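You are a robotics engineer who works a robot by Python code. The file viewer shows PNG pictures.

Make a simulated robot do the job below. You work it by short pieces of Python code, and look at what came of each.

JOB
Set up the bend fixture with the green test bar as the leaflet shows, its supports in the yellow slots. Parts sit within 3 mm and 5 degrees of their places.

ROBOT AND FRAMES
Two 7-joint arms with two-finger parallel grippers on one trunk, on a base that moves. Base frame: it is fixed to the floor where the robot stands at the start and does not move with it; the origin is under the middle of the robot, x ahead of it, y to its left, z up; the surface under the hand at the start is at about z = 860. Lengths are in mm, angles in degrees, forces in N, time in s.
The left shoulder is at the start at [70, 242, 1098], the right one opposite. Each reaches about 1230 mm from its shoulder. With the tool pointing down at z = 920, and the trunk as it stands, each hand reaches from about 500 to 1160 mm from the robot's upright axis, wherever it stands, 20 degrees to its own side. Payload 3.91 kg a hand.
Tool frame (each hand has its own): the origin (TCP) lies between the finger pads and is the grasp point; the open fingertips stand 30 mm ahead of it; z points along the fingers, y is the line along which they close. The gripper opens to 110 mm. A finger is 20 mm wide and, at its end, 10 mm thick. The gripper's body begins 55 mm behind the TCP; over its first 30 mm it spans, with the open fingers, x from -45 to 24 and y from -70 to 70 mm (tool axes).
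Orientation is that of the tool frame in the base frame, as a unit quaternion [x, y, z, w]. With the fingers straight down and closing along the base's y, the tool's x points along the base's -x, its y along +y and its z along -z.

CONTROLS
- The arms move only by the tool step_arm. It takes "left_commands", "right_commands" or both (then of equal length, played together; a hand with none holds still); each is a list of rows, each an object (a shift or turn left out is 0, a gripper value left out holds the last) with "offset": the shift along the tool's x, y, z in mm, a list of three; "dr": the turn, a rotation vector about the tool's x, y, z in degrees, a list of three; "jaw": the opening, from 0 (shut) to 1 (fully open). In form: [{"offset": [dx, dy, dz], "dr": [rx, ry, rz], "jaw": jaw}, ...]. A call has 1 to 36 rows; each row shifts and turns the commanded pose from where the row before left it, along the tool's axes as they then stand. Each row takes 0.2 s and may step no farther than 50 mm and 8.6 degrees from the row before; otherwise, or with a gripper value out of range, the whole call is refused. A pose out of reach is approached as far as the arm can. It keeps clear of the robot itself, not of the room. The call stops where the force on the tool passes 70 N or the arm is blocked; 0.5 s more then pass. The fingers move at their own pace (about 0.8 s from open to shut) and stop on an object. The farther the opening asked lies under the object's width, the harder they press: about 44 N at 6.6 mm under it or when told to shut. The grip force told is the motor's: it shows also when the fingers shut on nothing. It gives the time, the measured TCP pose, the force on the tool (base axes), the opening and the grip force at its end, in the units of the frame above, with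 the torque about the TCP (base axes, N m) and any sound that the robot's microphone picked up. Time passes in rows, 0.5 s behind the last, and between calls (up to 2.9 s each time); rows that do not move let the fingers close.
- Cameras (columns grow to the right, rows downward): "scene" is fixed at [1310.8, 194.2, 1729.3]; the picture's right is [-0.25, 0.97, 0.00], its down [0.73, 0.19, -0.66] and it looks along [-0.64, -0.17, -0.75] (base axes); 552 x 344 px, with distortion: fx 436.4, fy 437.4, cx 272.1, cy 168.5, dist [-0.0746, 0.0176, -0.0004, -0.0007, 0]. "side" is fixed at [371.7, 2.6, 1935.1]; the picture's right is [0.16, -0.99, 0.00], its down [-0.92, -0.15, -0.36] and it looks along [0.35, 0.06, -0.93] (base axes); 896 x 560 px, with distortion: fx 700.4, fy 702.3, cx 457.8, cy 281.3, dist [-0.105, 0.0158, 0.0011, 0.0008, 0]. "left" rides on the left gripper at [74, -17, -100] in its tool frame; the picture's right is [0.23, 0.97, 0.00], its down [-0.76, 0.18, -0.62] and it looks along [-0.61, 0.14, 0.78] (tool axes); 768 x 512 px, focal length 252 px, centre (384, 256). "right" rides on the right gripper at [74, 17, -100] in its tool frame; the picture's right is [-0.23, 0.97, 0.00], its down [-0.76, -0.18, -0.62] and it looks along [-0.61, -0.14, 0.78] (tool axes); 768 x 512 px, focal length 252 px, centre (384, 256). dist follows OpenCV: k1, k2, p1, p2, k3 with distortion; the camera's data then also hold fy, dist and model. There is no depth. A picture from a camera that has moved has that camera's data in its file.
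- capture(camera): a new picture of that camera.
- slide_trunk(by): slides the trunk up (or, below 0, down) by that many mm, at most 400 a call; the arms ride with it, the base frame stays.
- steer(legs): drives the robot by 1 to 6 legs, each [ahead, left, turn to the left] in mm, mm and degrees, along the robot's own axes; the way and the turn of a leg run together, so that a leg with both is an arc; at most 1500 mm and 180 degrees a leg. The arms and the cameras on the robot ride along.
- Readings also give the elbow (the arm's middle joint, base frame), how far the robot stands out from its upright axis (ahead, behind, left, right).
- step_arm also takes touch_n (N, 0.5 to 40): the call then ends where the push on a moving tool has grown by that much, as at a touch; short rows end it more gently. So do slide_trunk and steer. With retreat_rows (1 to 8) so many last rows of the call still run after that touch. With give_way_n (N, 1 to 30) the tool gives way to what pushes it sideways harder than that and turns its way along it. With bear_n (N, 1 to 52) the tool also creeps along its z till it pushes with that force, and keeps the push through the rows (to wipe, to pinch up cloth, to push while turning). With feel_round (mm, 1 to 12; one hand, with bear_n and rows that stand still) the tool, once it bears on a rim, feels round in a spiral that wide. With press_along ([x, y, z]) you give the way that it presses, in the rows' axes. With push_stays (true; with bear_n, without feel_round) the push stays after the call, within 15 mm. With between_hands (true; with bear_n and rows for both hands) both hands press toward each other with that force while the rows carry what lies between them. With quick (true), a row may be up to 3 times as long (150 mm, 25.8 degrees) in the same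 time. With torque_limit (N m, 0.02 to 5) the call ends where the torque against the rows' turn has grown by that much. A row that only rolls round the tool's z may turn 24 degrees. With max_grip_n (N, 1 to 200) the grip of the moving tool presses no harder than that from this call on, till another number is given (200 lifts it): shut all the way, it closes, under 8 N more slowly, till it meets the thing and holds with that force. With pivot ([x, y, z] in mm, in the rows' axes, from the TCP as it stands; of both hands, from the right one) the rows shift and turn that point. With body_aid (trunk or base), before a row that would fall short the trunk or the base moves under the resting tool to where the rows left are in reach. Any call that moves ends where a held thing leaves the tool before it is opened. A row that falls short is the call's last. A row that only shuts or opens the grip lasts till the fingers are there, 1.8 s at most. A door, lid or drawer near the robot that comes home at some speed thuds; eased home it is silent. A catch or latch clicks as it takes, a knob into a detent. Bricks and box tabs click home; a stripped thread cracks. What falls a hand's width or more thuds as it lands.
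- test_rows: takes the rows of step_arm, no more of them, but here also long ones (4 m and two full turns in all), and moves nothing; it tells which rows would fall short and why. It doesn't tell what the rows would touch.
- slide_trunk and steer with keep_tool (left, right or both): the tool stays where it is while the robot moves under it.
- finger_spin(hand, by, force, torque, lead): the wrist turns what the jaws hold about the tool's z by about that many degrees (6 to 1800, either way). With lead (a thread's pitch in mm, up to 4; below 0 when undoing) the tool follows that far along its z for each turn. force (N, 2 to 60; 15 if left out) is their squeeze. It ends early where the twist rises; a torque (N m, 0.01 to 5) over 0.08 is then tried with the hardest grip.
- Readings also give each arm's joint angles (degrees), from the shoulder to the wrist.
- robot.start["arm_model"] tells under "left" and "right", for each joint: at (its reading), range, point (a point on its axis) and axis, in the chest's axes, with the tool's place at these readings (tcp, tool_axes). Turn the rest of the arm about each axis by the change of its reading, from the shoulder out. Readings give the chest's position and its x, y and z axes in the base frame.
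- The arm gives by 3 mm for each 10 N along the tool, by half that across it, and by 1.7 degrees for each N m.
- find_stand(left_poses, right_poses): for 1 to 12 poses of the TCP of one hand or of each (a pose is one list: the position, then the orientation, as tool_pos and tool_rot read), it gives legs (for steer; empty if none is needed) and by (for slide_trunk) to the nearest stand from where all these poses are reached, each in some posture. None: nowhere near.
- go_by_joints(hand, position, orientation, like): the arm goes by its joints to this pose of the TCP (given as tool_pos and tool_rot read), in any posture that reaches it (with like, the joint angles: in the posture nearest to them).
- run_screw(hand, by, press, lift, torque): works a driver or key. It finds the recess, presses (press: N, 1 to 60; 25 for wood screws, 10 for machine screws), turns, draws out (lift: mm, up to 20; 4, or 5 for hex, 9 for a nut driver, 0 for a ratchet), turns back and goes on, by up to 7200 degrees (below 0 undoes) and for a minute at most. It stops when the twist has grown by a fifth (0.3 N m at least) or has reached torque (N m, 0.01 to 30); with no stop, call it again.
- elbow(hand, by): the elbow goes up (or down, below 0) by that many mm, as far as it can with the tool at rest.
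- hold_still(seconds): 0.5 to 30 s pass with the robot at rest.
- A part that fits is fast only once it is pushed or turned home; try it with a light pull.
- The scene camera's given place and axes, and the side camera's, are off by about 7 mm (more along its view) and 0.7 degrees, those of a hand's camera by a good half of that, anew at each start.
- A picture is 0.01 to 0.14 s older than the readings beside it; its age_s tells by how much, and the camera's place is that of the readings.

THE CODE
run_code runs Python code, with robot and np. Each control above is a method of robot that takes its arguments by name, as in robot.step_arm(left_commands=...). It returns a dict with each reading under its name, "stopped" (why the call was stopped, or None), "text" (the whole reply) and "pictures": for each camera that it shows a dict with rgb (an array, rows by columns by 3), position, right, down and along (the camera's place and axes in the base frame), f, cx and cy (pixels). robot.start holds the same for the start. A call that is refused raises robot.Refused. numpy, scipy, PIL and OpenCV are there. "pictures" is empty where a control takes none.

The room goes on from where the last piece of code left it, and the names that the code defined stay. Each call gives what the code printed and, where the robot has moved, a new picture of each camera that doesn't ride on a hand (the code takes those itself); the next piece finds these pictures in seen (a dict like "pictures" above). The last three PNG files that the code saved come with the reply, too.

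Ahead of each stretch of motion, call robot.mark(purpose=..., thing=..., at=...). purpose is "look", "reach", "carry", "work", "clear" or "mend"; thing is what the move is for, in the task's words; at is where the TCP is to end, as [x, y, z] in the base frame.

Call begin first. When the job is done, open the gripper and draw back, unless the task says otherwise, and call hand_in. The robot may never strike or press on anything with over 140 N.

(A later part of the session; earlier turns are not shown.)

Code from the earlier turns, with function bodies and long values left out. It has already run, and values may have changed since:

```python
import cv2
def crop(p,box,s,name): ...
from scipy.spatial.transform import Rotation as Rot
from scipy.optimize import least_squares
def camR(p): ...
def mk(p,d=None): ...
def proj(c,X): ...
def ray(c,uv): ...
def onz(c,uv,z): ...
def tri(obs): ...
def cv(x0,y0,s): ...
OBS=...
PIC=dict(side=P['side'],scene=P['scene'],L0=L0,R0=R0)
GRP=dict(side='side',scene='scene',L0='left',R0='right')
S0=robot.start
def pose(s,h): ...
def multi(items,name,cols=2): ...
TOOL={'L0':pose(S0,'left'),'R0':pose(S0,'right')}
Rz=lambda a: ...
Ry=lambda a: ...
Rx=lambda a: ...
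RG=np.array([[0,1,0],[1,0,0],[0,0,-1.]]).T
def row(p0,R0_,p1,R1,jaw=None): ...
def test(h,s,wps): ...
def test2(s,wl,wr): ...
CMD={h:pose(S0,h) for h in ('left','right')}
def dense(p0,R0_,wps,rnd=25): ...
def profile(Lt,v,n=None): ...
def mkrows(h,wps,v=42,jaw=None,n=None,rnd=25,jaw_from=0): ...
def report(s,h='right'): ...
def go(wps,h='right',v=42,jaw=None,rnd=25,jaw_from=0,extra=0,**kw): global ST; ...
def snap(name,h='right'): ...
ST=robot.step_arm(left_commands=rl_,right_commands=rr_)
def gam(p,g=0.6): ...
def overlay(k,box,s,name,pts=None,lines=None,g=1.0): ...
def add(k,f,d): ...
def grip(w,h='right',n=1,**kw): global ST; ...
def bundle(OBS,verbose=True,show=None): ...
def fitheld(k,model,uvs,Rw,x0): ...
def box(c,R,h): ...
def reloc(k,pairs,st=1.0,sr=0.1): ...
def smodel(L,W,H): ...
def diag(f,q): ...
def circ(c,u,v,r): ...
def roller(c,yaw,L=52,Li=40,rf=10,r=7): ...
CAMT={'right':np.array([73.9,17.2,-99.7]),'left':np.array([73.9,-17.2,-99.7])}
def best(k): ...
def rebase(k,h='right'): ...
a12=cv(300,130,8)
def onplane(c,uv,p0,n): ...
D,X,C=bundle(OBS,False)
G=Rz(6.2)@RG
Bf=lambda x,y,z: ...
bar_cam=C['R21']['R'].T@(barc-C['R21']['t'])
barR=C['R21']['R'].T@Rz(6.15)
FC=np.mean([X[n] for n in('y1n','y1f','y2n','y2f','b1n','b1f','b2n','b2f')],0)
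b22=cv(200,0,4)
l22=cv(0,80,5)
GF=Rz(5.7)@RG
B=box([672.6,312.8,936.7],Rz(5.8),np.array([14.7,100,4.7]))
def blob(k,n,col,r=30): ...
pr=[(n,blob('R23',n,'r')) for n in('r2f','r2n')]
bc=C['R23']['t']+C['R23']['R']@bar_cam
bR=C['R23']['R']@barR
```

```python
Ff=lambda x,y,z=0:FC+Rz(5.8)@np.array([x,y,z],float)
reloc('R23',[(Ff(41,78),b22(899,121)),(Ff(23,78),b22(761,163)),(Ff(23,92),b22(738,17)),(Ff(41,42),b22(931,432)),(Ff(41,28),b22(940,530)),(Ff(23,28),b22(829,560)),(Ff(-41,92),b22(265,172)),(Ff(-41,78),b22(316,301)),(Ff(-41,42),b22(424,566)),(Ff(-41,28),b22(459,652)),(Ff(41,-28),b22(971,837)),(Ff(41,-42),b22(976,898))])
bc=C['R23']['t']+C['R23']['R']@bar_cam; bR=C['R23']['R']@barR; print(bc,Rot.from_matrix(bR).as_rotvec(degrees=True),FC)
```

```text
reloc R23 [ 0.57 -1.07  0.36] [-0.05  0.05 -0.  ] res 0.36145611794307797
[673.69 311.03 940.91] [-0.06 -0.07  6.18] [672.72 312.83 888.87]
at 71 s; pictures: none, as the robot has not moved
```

```python
CMD['right']=(np.array([672.6,312.8,964.5]),GF)
go([(CMD['right'][0]+[-0.6,1.4,0],GF)],v=3)
robot.mark(purpose='clear',thing='green test bar',at=[672,314,1050])
grip(42)
snap('R24'); best('R24'); snap('L24','left'); snap('sd24','side'); snap('sc24','scene'); C['L24']=C['L22']
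B=box([672.7,312.8,936.0],Rz(5.8),np.array([14.7,100,4.7]))
overlay('L24',(0,110,260,230),6,'l.png',[X['p2']],B)
overlay('sd24',(190,250,390,350),7,'a.png',[X['p2'],X['p1']],B)
overlay('sc24',(330,160,470,240),10,'b.png',[X['p2'],X['p1']],B)
# finger profile from R19
p,R=TOOL['R19']; c=mk(PIC['R19'],D['right']); c0=mk(PIC['R19']); p=c0['t']-R@CAMT['right']
for uv in((893,552),(940,537),(1000,528),(1050,560),(1080,630),(1103,728),(1180,728),(1215,830),(1280,1000)):
    print(uv,R.T@(onplane(c,a12(*uv),p+R[:,0]*10,R[:,0])-p),R.T@(onplane(c,a12(*uv),p+R[:,0]*7,R[:,0])-p))
AM=S0['arm_model']['right']
def fk(q,s):
    T=np.eye(4); pts=[]
    for i in range(7):
        a_=np.array(AM['axis'][i]); pt=np.array(AM['point'][i]); pts.append(T[:3,:3]@pt+T[:3,3])
        Ri=Rot.from_rotvec(a_/np.linalg.norm(a_)*np.radians(q[i]-AM['at'][i])).as_matrix(); M=np.eye(4); M[:3,:3]=Ri; M[:3,3]=pt-Ri@pt; T=T@M
    Rc=np.array(s['chest axes']).T; pc=np.array(s['chest position'])
    return pc+Rc@(T[:3,:3]@AM['tcp']+T[:3,3]),Rc@T[:3,:3]@np.array(AM['tool_axes']).T,[pc+Rc@x for x in pts]
r=fk(ST['right_joint angles'],ST); print(r[0],r[2][3],r[2][5],ST['right_elbow'])
```

```text
t 71.9 stop: None | pos [671.4 314.5 964.6] err [-0.6  0.3  0.1] [ 0.08 -0.08  0.21] F [0.0, -1.0, -1.0] T [0.0, 0.01, 0.02] open 29.1 grip 44.3 J [98.1, -1.6, -92.1, 86.2, -82.2, 87.8, -8.3]
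t 72.8 stop: None | pos [671.  314.9 964.1] err [-1.   0.7 -0.4] [-0.08  0.08 -0.19] F [0.2, -1.0, -0.2] T [-0.04, 0.01, -0.02] open 42.2 grip 0.0 J [98.1, -1.7, -92.1, 86.1, -82.2, 87.8, -8.1]
tool [671.  314.9 964.1] by cam [672.15 313.64 965.33]
(893, 552) [10.   17.97 30.57] [ 7.   17.99 36.53]
(940, 537) [10.   21.32 31.27] [ 7.   21.49 37.27]
(1000, 528) [10.   25.41 30.67] [ 7.   25.77 36.64]
(1050, 560) [10.   27.95 24.62] [ 7.   28.43 30.3 ]
(1080, 630) [10.   28.37 14.8 ] [ 7.   28.87 20.03]
(1103, 728) [10.   27.86  3.22] [ 7.   28.33  7.91]
(1180, 728) [10.   31.96  1.62] [ 7.   32.62  6.23]
(1215, 830) [10.   31.77 -8.73] [ 7.   32.42 -4.59]
(1280, 1000) [ 10.    31.79 -23.18] [  7.    32.45 -19.71]
[663.36 314.96 971.52] [ 603.63 -182.17 1174.76] [ 661.9   314.79 1161.43] [605.3, -190.5, 1172.7]
at 73 s; pictures: scene, side, l.png, a.png, b.png
```

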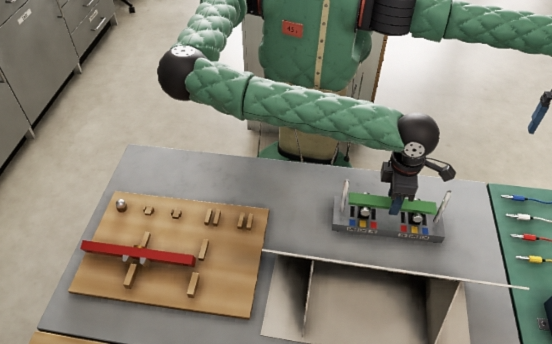

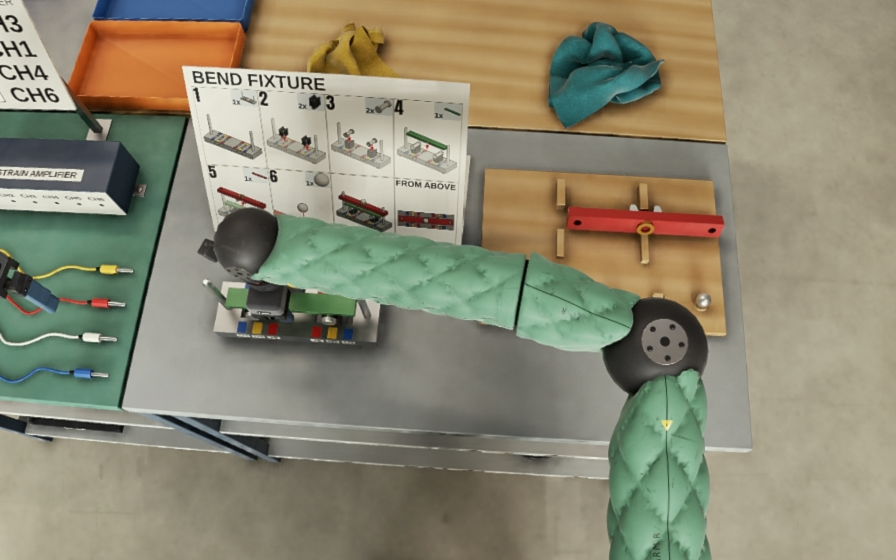

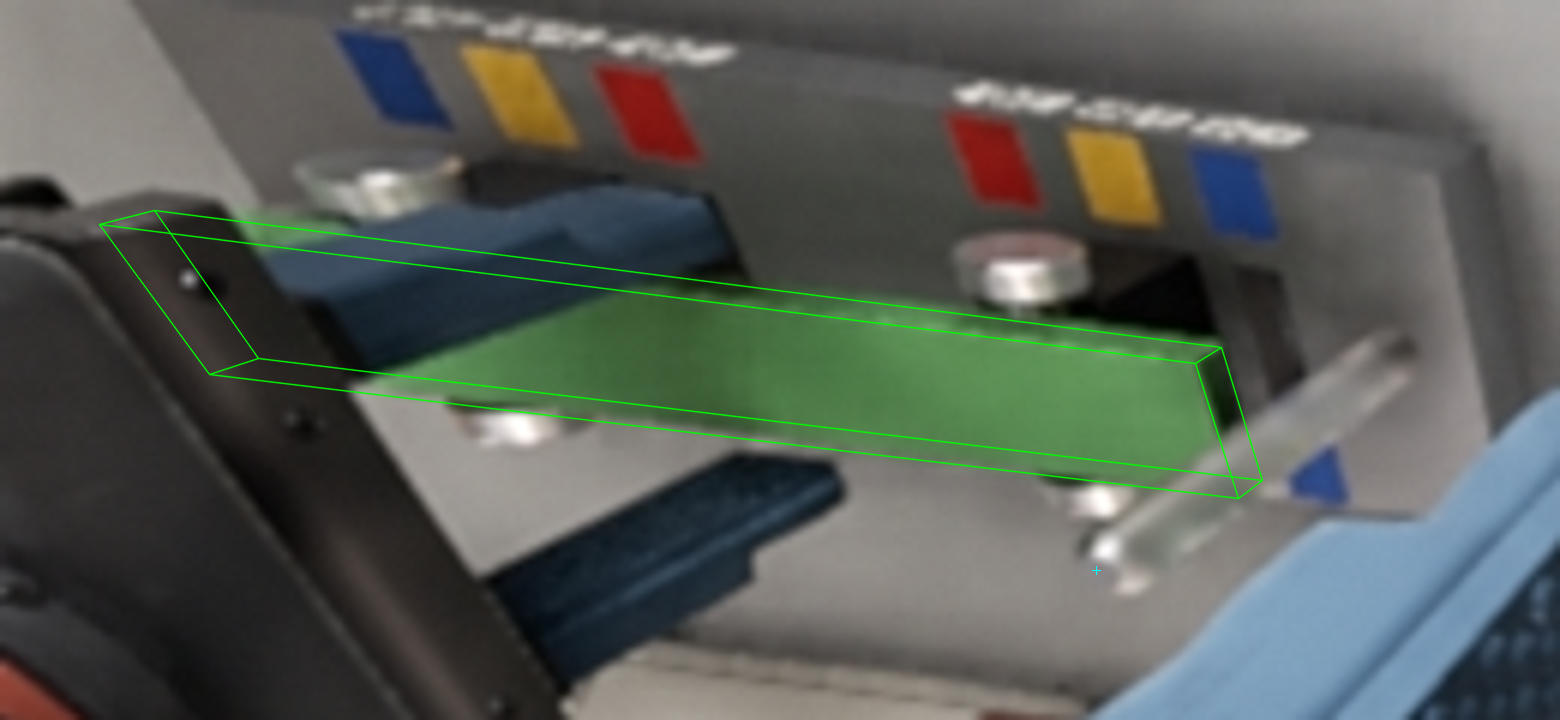

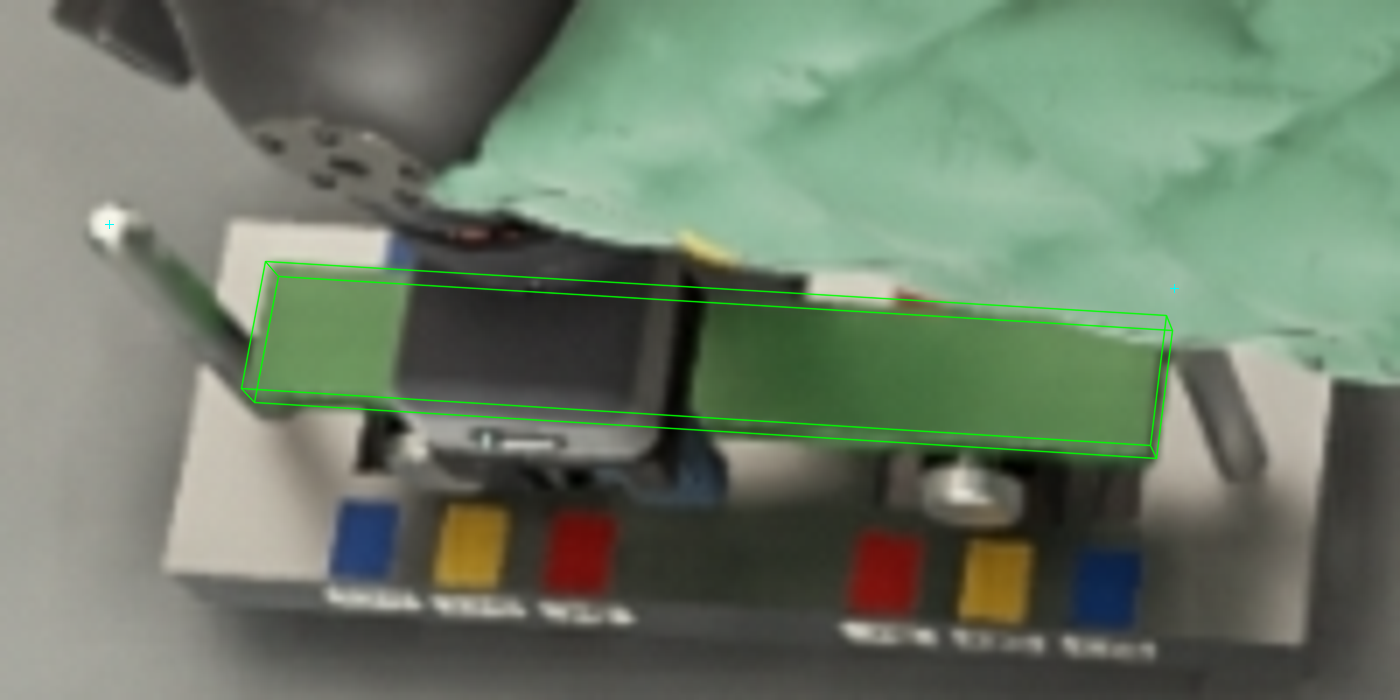

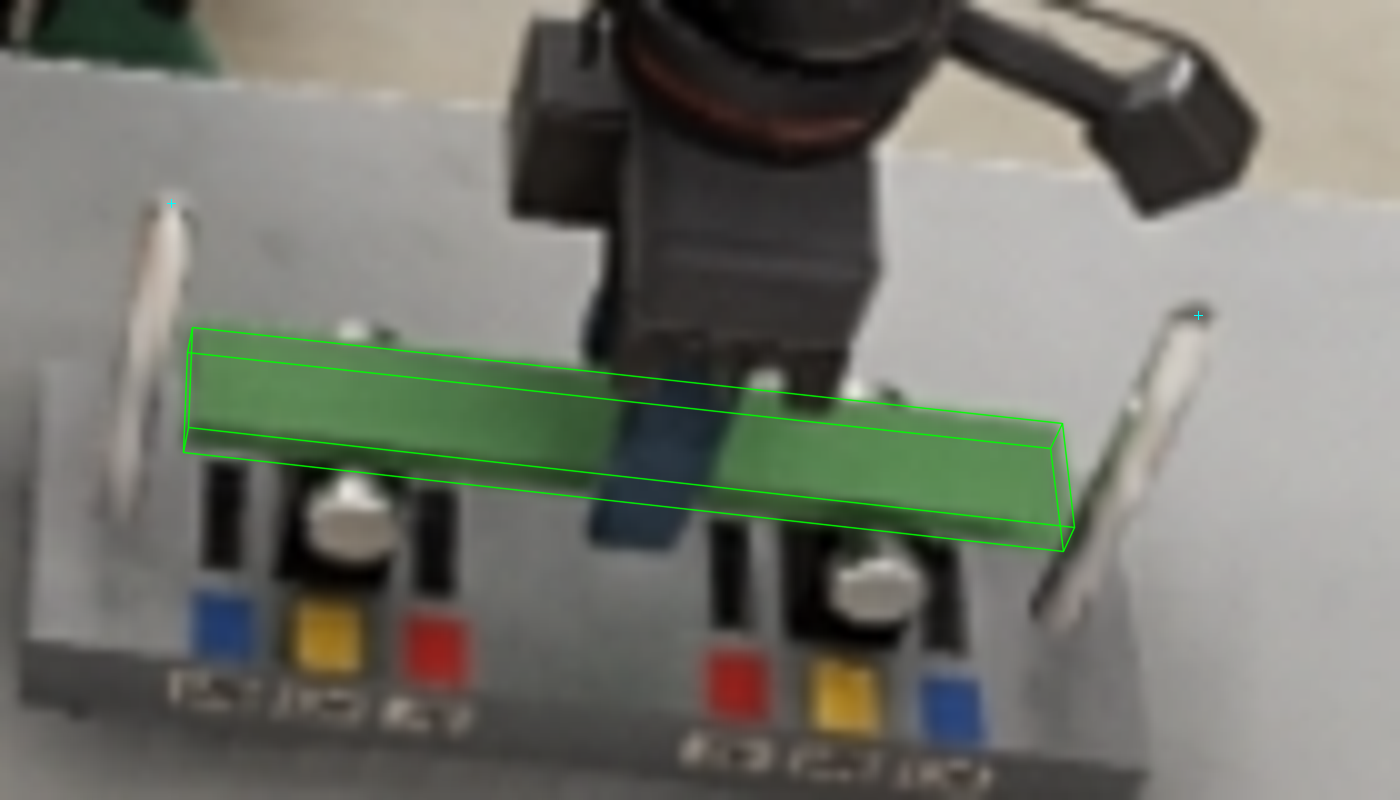

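```python
# beam frame: x = long axis (tool x), y = toward noses (tool y), z = across width (tool z); origin mid of the 256x20x32 block
def beamfit(pts,R0_,p0):
    names=list(pts)
    def f(x):
        R=R0_@Rot.from_rotvec(np.radians(x[3:])).as_matrix(); r=[]
        for n in names:
            for k,uv in OBS[n].items(): r.append((proj(C[k],x[:3]+R@np.array(pts[n]))[0]-uv)/0.4)
        return np.concatenate(r)
    s=least_squares(f,np.r_[p0,0,0,0],loss='soft_l1'); print(s.x,np.abs(s.fun).max()*.4,np.sqrt((s.fun**2).mean())*.4); return s.x[:3],R0_@Rot.from_rotvec(np.radians(s.x[3:])).as_matrix()
BP=dict(holeL=(111.8,-10,0),holeR=(-111.8,-10,0),rTopL=(128,-10,-16),rBotL=(128,10,-16),rLowL=(128,-10,16),rLBL=(128,10,16),rTopR=(-128,-10,-16),rBotR=(-128,10,-16),rLowR=(-128,-10,16))
GB=Rz(6.0)@Ry(16.7)@RG
BC,BR=beamfit(BP,GB,Bf(40,-68.3,893.5))
for n in 'ringT n1 n2 n1a n1b n2a n2b'.split(): print(n,BR.T@(X[n]-BC))
GB=BR; tcpB=BC-GB[:,2]*24.5; print(tcpB)
GH=Rz(5.8)@np.array([[0,-1,0],[0,0,-1],[1,0,0.]]).T
def turn(t): return Rz(6.0-0.2*t)@Ry(16.7-106.7*t)@Rz(180*t)@RG
print(np.abs(turn(1)-GH).max())
tcpH=lambda z:np.array([FC[0],FC[1],z])-GH[:,2]*24.5
def carry_wps():
    A=np.array([tcpB[0]+5,tcpB[1],1000.]); Bq=np.array([720,-170,1110.]); E_=np.array([630,270,1075.])
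    w=[(tcpB+[2,0,30],GB),(A,GB)]
    for t in np.linspace(0,1,13)[1:]:
        w.append(((1-t)**2*A+2*t*(1-t)*Bq+t*t*E_,turn(t)))
    return w+[(tcpH(1060),GH),(tcpH(1025),GH)]
W=[([672,314,1060],GF),([700,130,1062],G),(tcpB-GB[:,2]*100,GB),(tcpB,GB)]+carry_wps()+[(tcpH(963),GH),(tcpH(963)-GH[:,2]*70,GH)]
def sim(W,q):
    q=np.array(q,float); lo,hi=np.array(AM['range']).T
    for p,R in W:
        q0=q.copy()
        def f(q):
            a_,b_,_=fk(q,ST); return np.r_[a_-p,5*Rot.from_matrix(b_.T@R).as_rotvec(degrees=True),0.05*(q-q0)*np.array([3,3,3,3,1,1,1])]
        q=least_squares(f,np.clip(q,lo+.01,hi-.01),bounds=(lo,hi)).x; r=fk(q,ST)
        ends=[p+R@[s_,0,24.5] for s_ in(-128,128)]
        print(np.round(p),np.round(q),'elbow',np.round(r[2][3]),'wrist',np.round(r[2][5]),'ends',np.round(ends[0]),np.round(ends[1]))
sim(W,ST['right_joint angles'])
test('right',ST,W)
```

```text
[ 915.18 -216.9   893.31    0.07   -0.07   -0.06] 0.8931547551409267 0.28632052117548473
ringT [ -0.26 -15.51   0.3 ]
n1 [ 21.25  23.49 -15.94]
n2 [-19.81  23.9  -15.57]
n1a [ 26.74  10.25 -15.67]
n1b [ 12.    11.54 -15.34]
n2a [-13.84  11.04 -15.24]
n2b [-28.25  11.59 -15.25]
[ 922.21 -216.13  916.76]
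2.332837210273013e-16
[ 672  314 1060] [103.  -2. -88.  83. -78.  93. -10.] elbow [ 595. -180. 1220.] wrist [ 672.  314. 1250.] ends [ 685.  187. 1036.] [ 659.  441. 1036.]
[ 700  130 1062] [102.  17. -88.  97. -78.  94. -15.] elbow [ 586. -356. 1214.] wrist [ 700.  130. 1252.] ends [ 714.    3. 1038.] [ 686.  257. 1038.]
[ 951. -213. 1013.] [ 96.  27. -91.  59. -78. 109. -62.] elbow [ 566. -445. 1156.] wrist [1005. -207. 1194.] ends [ 957. -341.  989.] [930. -86. 989.]
[ 922. -216.  917.] [ 92.  30. -93.  67. -79. 102. -59.] elbow [ 554. -478. 1115.] wrist [ 977. -210. 1099.] ends [ 929. -344.  893.] [902. -90. 893.]
[ 924. -216.  947.] [ 93.  30. -93.  67. -78. 104. -59.] elbow [ 555. -476. 1128.] wrist [ 979. -210. 1129.] ends [ 931. -344.  923.] [904. -90. 923.]
[ 927. -216. 1000.] [ 96.  30. -91.  65. -77. 108. -59.] elbow [ 555. -471. 1151.] wrist [ 982. -210. 1182.] ends [ 934. -344.  977.] [907. -90. 976.]
[ 893. -206. 1017.] [ 97.  35. -90.  78. -80. 101. -67.] elbow [ 530. -515. 1161.] wrist [ 919. -203. 1205.] ends [ 936. -326.  989.] [845. -87. 998.]
[ 861. -190. 1033.] [ 98.  39. -89.  88. -84.  95. -76.] elbow [ 509. -545. 1168.] wrist [ 858. -190. 1223.] ends [ 937. -293. 1009.] [ 787.  -86. 1007.]
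[ 831. -168. 1046.] [ 99.  41. -89.  97. -90.  90. -85.] elbow [ 494. -565. 1173.] wrist [ 798. -172. 1233.] ends [ 933. -249. 1037.] [ 737.  -87. 1006.]
[ 802. -142. 1057.] [100.  43. -88. 105. -96.  86. -93.] elbow [ 486. -574. 1178.] wrist [ 741. -148. 1237.] ends [ 921. -194. 1070.] [699. -88. 998.]
[ 775. -109. 1066.] [ 101.   43.  -88.  112. -104.   83. -100.] elbow [ 485. -574. 1182.] wrist [ 687. -118. 1235.] ends [ 898. -130. 1102.] [674. -86. 987.]
[ 749.  -72. 1074.] [ 101.   41.  -88.  118. -113.   82. -107.] elbow [ 494. -561. 1186.] wrist [ 637.  -83. 1226.] ends [ 866.  -59. 1131.] [662. -81. 978.]
[ 725.  -28. 1079.] [ 101.   38.  -89.  122. -123.   83. -114.] elbow [ 512. -536. 1190.] wrist [ 591.  -42. 1212.] ends [ 825.   15. 1150.] [660. -68. 974.]
[ 703.   20. 1082.] [ 101.   33.  -90.  125. -133.   87. -121.] elbow [ 536. -496. 1193.] wrist [ 549.    5. 1193.] ends [ 780.   93. 1158.] [665. -48. 978.]
[ 682.   75. 1083.] [ 101.   26.  -92.  126. -144.   92. -130.] elbow [ 563. -440. 1194.] wrist [ 513.   57. 1169.] ends [ 735.  171. 1153.] [673. -17. 992.]
[ 663.  134. 1083.] [ 100.   18.  -94.  125. -153.   98. -141.] elbow [ 586. -371. 1192.] wrist [ 483.  116. 1141.] ends [ 695.  249. 1136.] [ 678.   24. 1014.]
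[ 646.  199. 1080.] [ 100.   10.  -97.  122. -163.  103. -153.] elbow [ 601. -293. 1187.] wrist [ 459.  180. 1109.] ends [ 662.  325. 1109.] [ 677.   78. 1043.]
[ 630.  270. 1075.] [ 108.   -1. -105.  116. -164.  106. -157.] elbow [ 587. -193. 1254.] wrist [ 441.  251. 1075.] ends [ 641.  400. 1075.] [ 667.  145. 1075.]
[ 648.  310. 1060.] [ 107.   -5. -107.  110. -164.  103. -157.] elbow [ 586. -157. 1245.] wrist [ 459.  291. 1060.] ends [ 660.  440. 1060.] [ 686.  185. 1060.]
[ 648.  310. 1025.] [ 107.   -6. -110.  110. -164.  103. -153.] elbow [ 585. -143. 1241.] wrist [ 459.  291. 1025.] ends [ 660.  440. 1025.] [ 686.  185. 1025.]
[648. 310. 963.] [ 106.   -9. -117.  108. -164.  103. -146.] elbow [ 582. -115. 1229.] wrist [459. 291. 963.] ends [660. 440. 963.] [686. 185. 963.]
[579. 303. 963.] [ 106.  -11. -115.  115. -162.  111. -145.] elbow [ 578.  -97. 1228.] wrist [390. 284. 963.] ends [590. 433. 963.] [616. 178. 963.]
every row is in reach
at 73 s; pictures: scene, side
```

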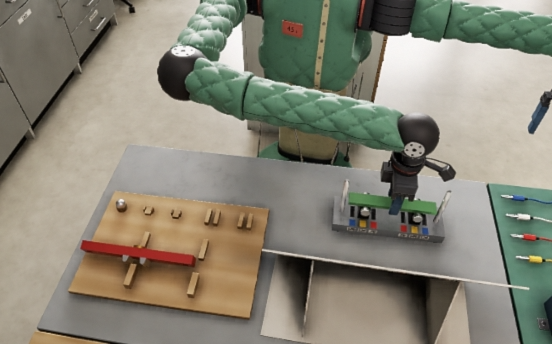

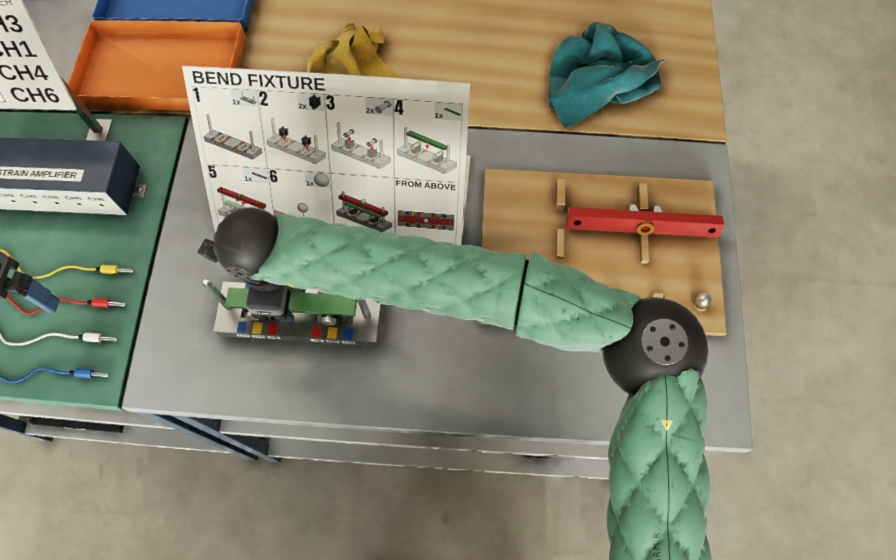

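```python
rebase('R24')
tcpB=BC+GB@np.array([-0.4,-2.75,-24.5])
robot.mark(purpose='reach',thing='red loading beam',at=tcpB.tolist())
p=CMD['right'][0]
go([([p[0],p[1],1065],GF),([700,130,1062],G),(tcpB-GB[:,2]*100,GB),(tcpB-GB[:,2]*30,GB)],v=42,rnd=35,jaw=32,jaw_from=120,extra=2)
snap('R25'); best('R25'); crop(gam(PIC['R25'],0.8),(0,0,768,512),2,'r.png')
def beam(c,R):
    L=box(c,R,np.array([128,10,16.]))
    L+=[circ(c+R@[x,-10,0],R[:,0],R[:,2],6.2) for x in(-111.8,111.8)]+[circ(c+R@[0,-15.5,0],R[:,0],R[:,2],r) for r in(7.7,13.8)]
    for s_ in(-1,1): L.append([c+R@[s_*x,y,-16] for x,y in((12.6,10),(16,22),(20,23.7),(24,22),(27.4,10))])
    return L
def dens(L,k):
    out=[]
    for ln in L:
        ln=np.array(ln); q=np.concatenate([np.linspace(a_,b_,20) for a_,b_ in zip(ln[:-1],ln[1:])]); q=q[(q-C[k]['t'])@C[k]['R'][:,2]>15]
        if len(q)>1: out.append(q)
    return out
overlay('R25',(300,100,480,310),7,'c.png',None,dens(beam(BC,BR),'R25'),g=0.7)
```

```text
tool [671.  314.9 964.1] by cam [672.15 313.64 965.33]
t 77.5 stop: None | pos [ 927.7 -214.7  944.8] err [-0.54  1.17 -1.48] [ 0.06 -0.07  0.07] F [-0.9, -0.3, 0.8] T [0.01, 0.02, -0.02] open 31.8 grip 0.1 J [96.1, 30.5, -97.0, 68.1, -75.2, 102.1, -58.1]
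tool [ 927.7 -214.7  944.8] by cam [ 929.35 -215.21  944.74]
at 78 s; pictures: scene, side, r.png, c.png
```

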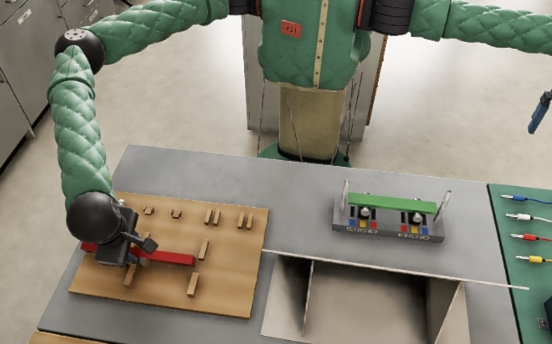

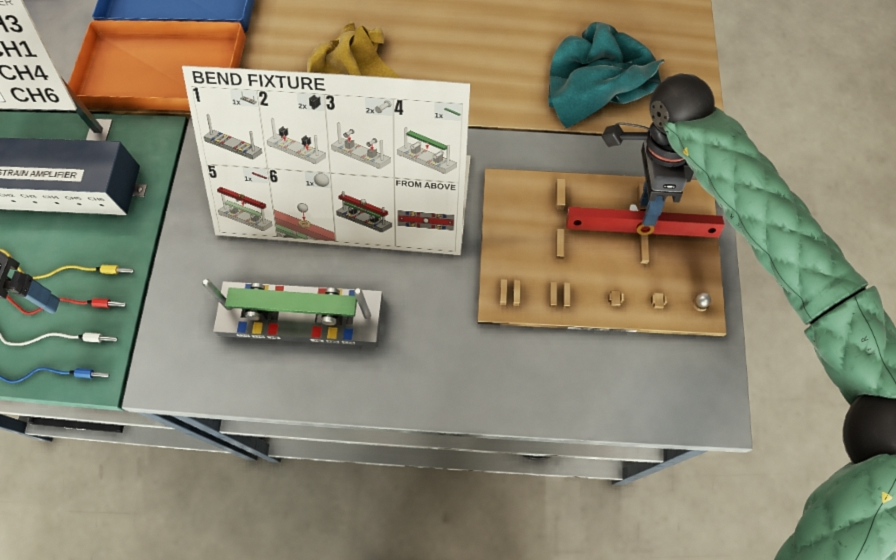

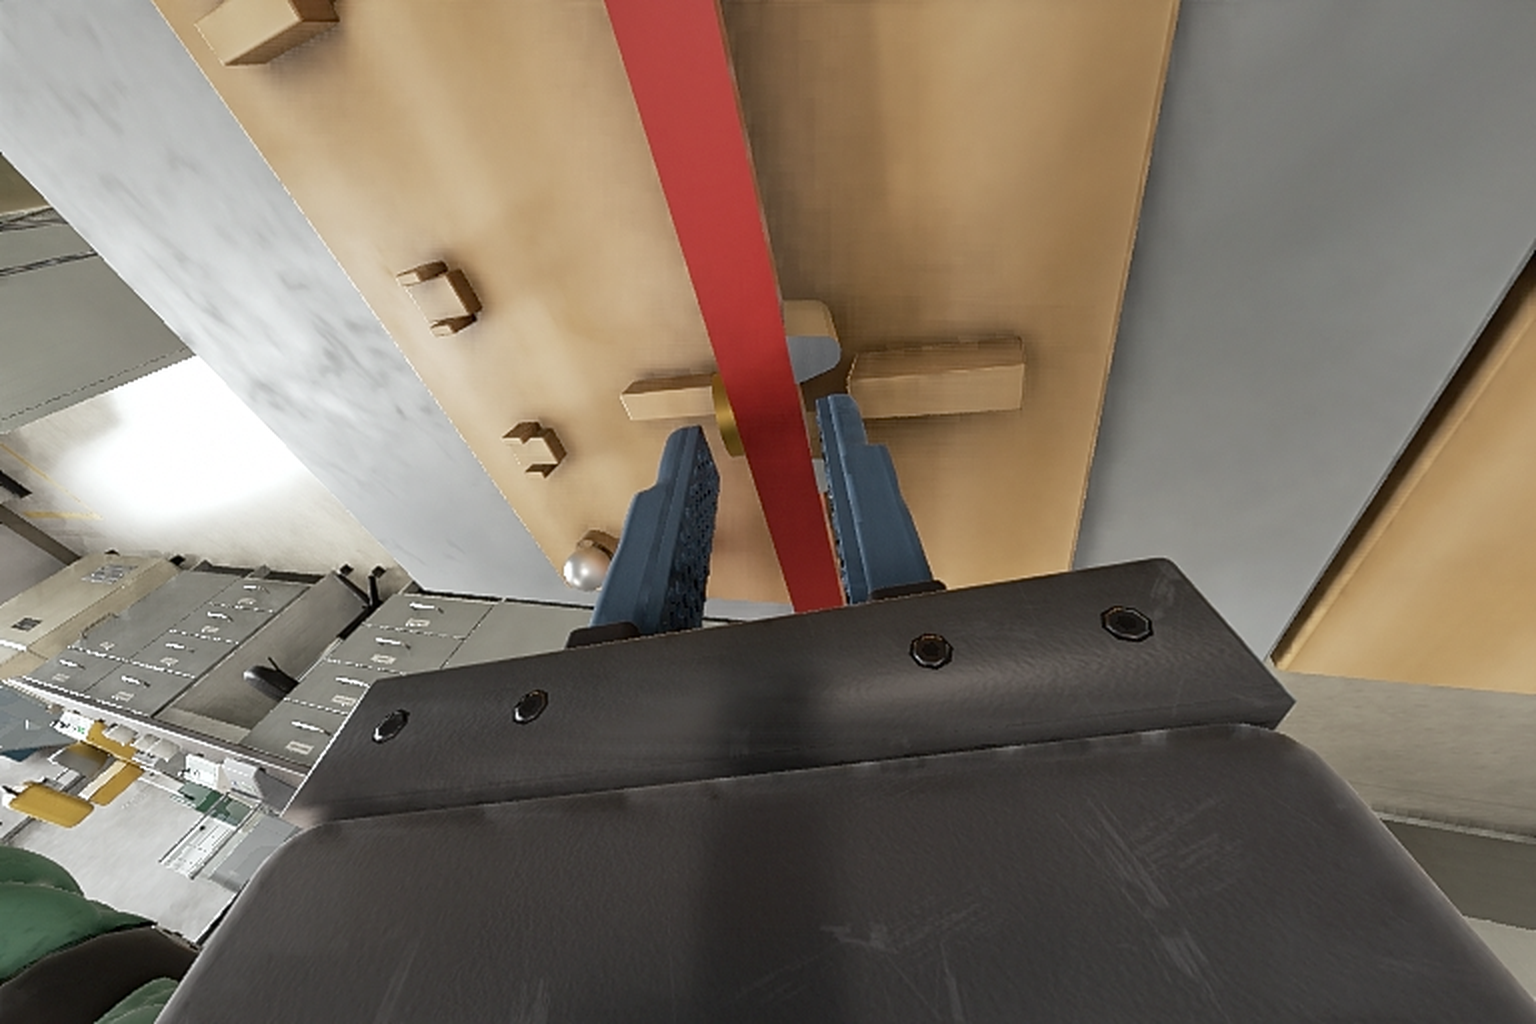

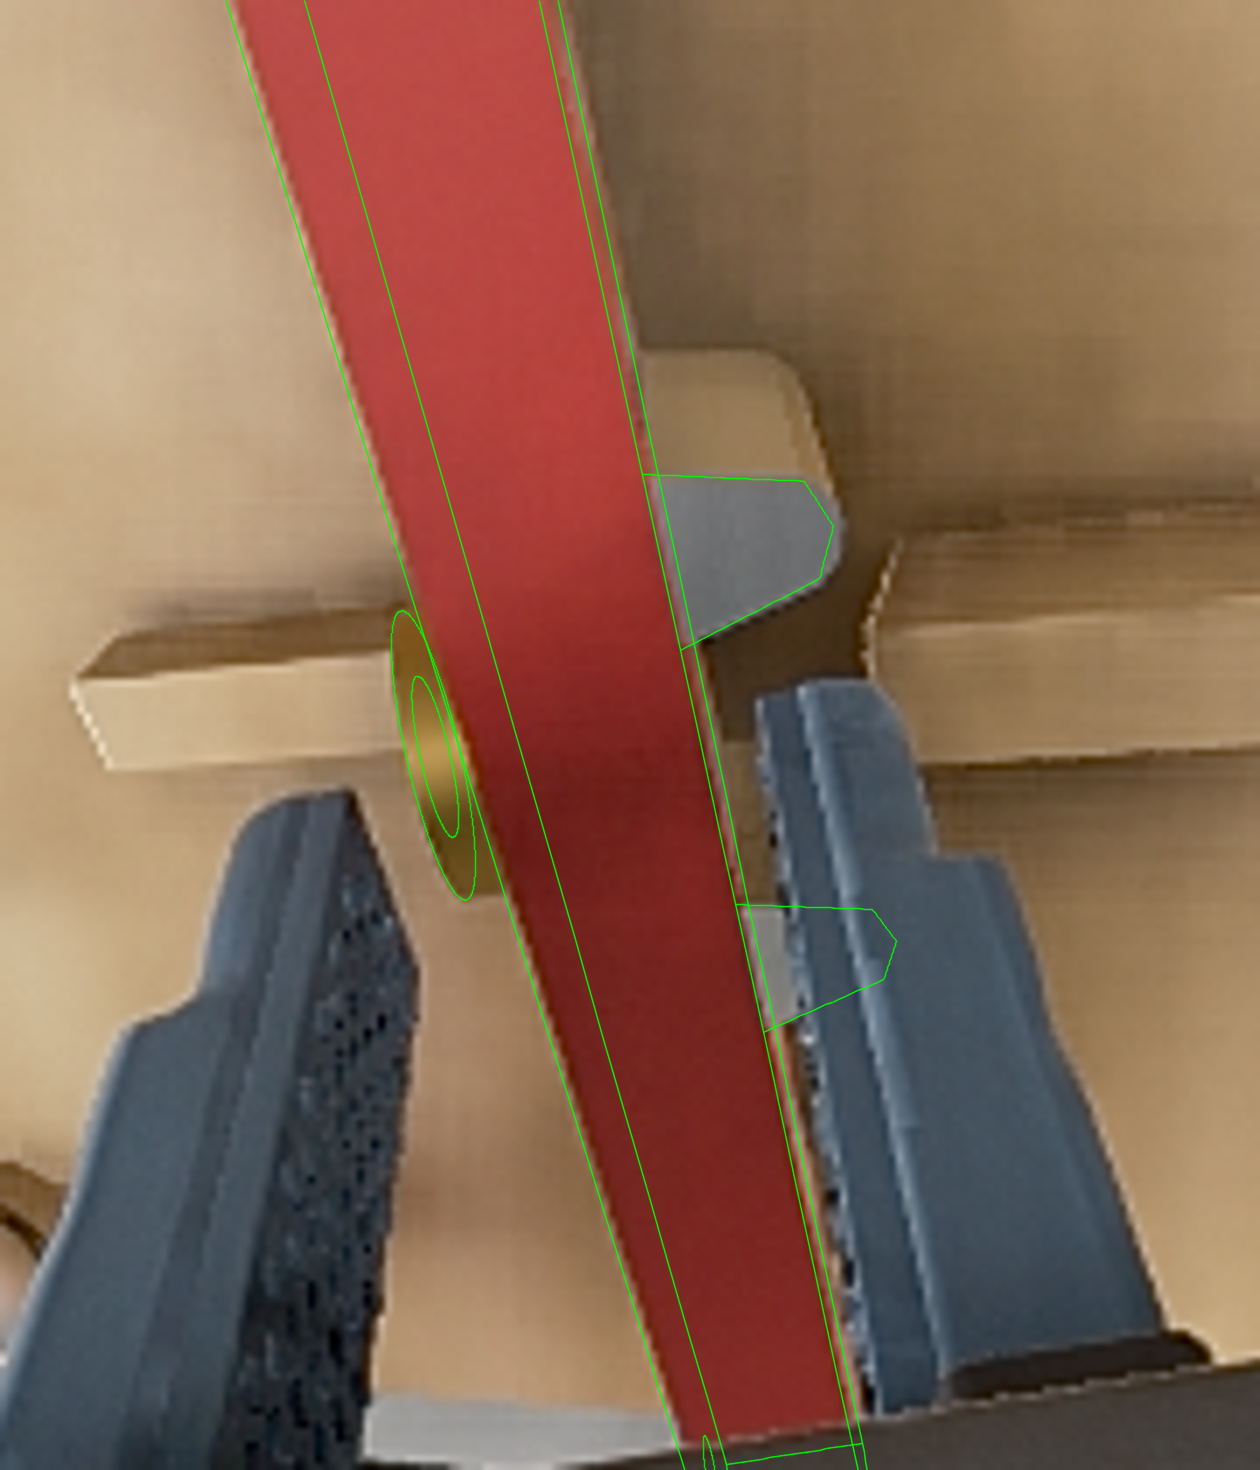

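```python
print(BR.T@(np.array([929.35,-215.21,944.74])-BC))
d=GB@np.array([-0.3,-0.9,-1.2])
go([(tcpB+d-GB[:,2]*24,GB),(tcpB+d,GB)],v=4.5,rnd=2,touch_n=3)
snap('R26'); best('R26'); overlay('R26',(300,100,480,310),5,'b.png',None,dens(beam(BC,BR),'R26'),g=0.7)
if not ST['stopped']:
    grip(0); snap('R27'); best('R27'); overlay('R27',(300,100,480,310),7,'c.png',None,dens(beam(BC,BR),'R27'),g=0.7)
```

```text
[  0.14  -1.19 -53.36]
t 79.6 stop: None | pos [ 917.9 -217.3  919.2] err [-1.26 -0.14  0.23] [ 0.04 -0.07 -0.09] F [-0.9, 0.5, 0.2] T [-0.01, -0.01, 0.02] open 31.8 grip 0.1 J [94.7, 31.6, -97.2, 70.3, -75.9, 100.4, -57.1]
tool [ 917.9 -217.3  919.2] by cam [ 919.14 -216.64  918.98]
t 80.2 stop: None | pos [ 919.4 -214.1  917.3] err [ 0.24  3.06 -1.67] [-0.1  -0.08  0.09] F [0.8, -0.2, 0.6] T [-0.02, 0.04, 0.02] open 25.8 grip 43.8 J [94.7, 31.4, -97.2, 70.2, -75.8, 100.6, -57.2]
tool [ 919.4 -214.1  917.3] by cam [ 919.6  -215.77  919.06]
at 80 s; pictures: scene, side, b.png, c.png
```

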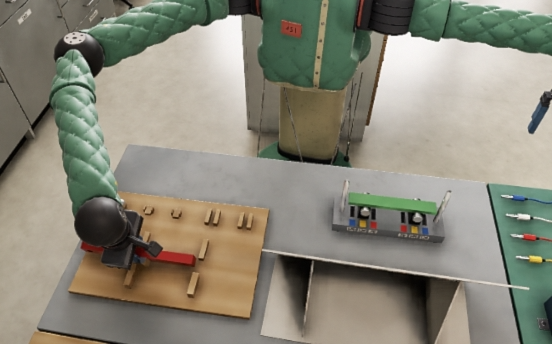

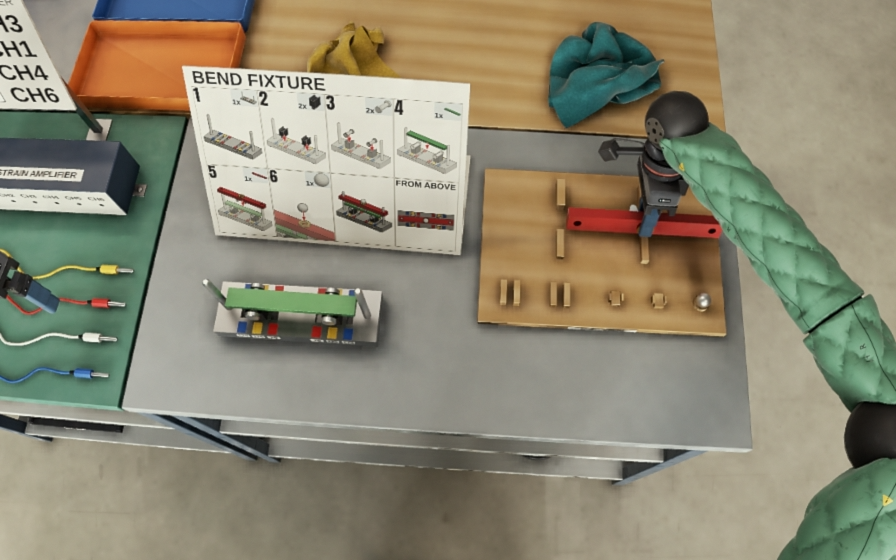

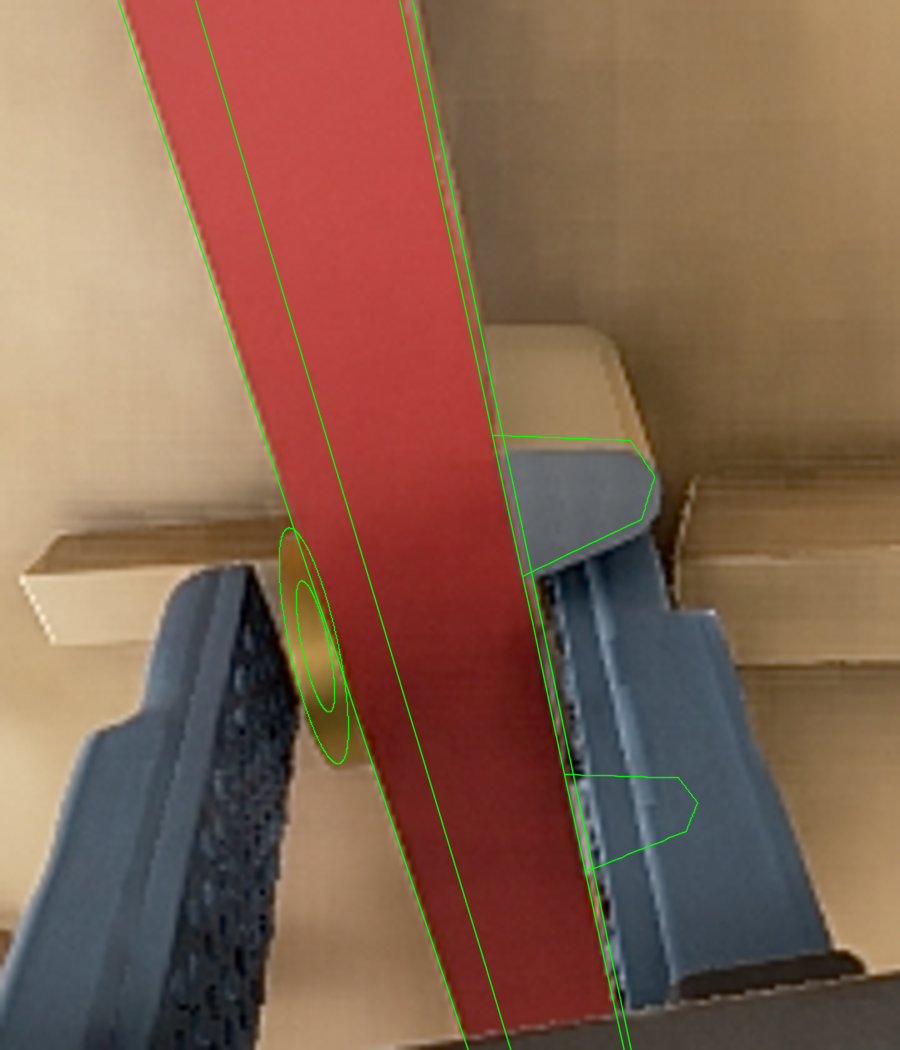

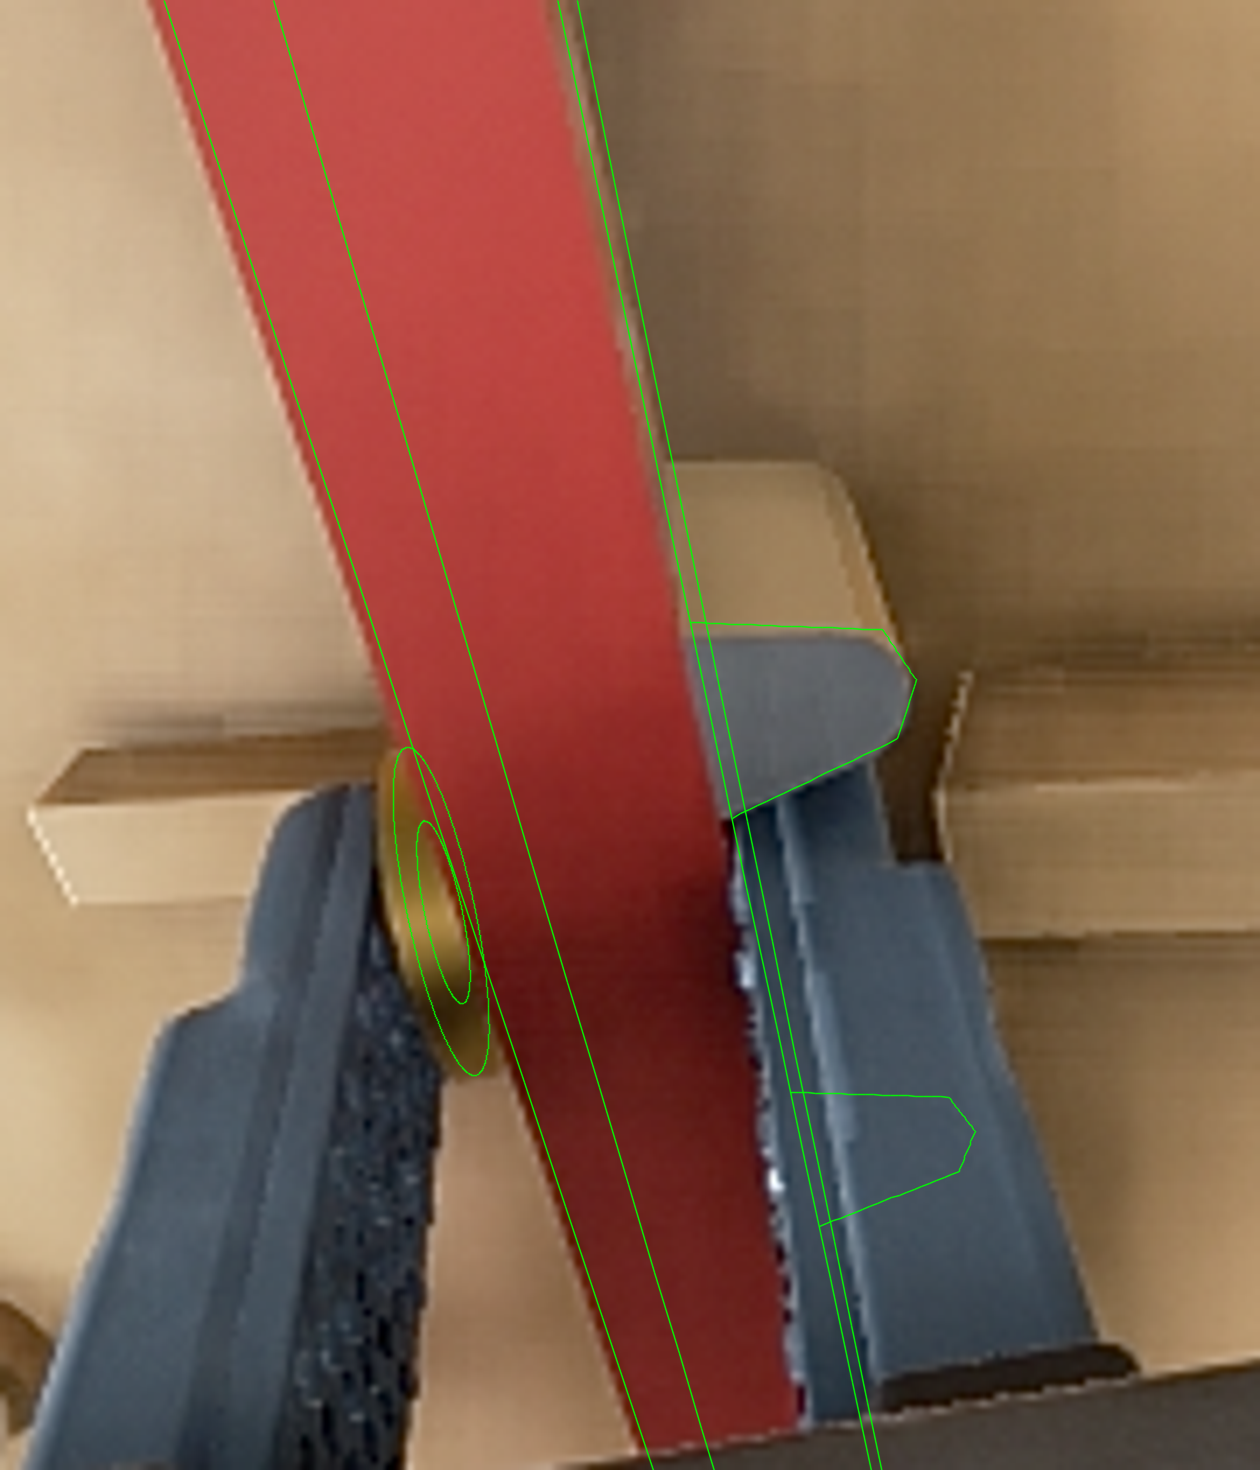

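```python
BT=np.array([-0.8,3.0,25.5])
PC=(X['p1']+X['p2'])/2
tcpH=lambda z:np.array([672.6,312.7,z])-GH@BT
Wc=carry_wps()[:-2]+[(tcpH(1055),GH),(tcpH(1032),GH)]
Wc[0]=(CMD['right'][0]+[1,0,30],GB)
rows=mkrows('right',Wc,46,None,None,25); print(len(rows),max(np.linalg.norm(r['dr']) for r in rows),max(np.linalg.norm(r['offset']) for r in rows))
t=robot.test_rows(right_commands=rows)['text']; print(t)
if 'every row' in t:
    robot.mark(purpose='carry',thing='red loading beam',at=tcpH(964.5).tolist())
    go(Wc,v=46,extra=2); print(ST['text'])
    snap('R28'); best('R28'); snap('L28','left')
    crop(gam(PIC['R28'],0.8),(0,0,768,512),2,'r.png'); crop(PIC['L28'],(0,60,330,330),4,'l.png')
```

```text
32 7.903166052913087 35.34593979414101
every row is in reach
t 87.1 stop: None | pos [ 646.9  310.  1034.8] err [-0.41  0.67 -0.2 ] [0.27 0.3  0.11] F [-0.2, -0.3, -4.4] T [-0.02, 0.13, -0.02] open 25.4 grip 43.7 J [123.7, -13.1, -119.9, 111.0, -148.5, 96.5, -136.0]
time: 87.1
left_tool_pos: [559.4, 619.6, 1152.0]
left_tool_rot: [-0.001, 1.0, -0.001, 0.0]
left_ft_force: [-0.3, 1.1, 0.6]
left_mean force: [-0.45, 0.13, 0.19]
left_wrist_torque: [-0.02, 0.0, -0.01]
left_opening: 109.8
left_grasp_force: 0.1
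left_joint angles: [104.2, 86.2, -75.8, 110.4, -78.9, 116.0, -153.2]
left_elbow: [135.8, 783.1, 1122.3]
right_tool_pos: [646.9, 310.0, 1034.8]
right_tool_rot: [-0.525, 0.476, -0.471, 0.525]
right_ft_force: [-0.2, -0.3, -4.4]
right_mean force: [-0.07, 0.46, -4.7]
right_wrist_torque: [-0.02, 0.13, -0.02]
right_opening: 25.4
right_grasp_force: 43.7
right_joint angles: [123.7, -13.1, -119.9, 111.0, -148.5, 96.5, -136.0]
right_elbow: [511.2, -85.3, 1372.0]
right joints allow a turn about the tool's z of: [320.0, -20.0]
trunk travel left (down, up): [-543.0, 397.0]
robot x, y, heading: [0.3, 0.3, 0.2]
stands out: [678.0, 270.0, 867.0, 317.0]
chest position: [7.5, 9.1, 1097.4]
chest axes: [[1.0, 0.0001, -0.0074], [-0.0002, 1.0, -0.0067], [0.0074, 0.0067, 1.0]]
tool [ 646.9  310.  1034.8] by cam [ 646.56  311.68 1034.62]
at 87 s; pictures: scene, side, r.png, l.png
```

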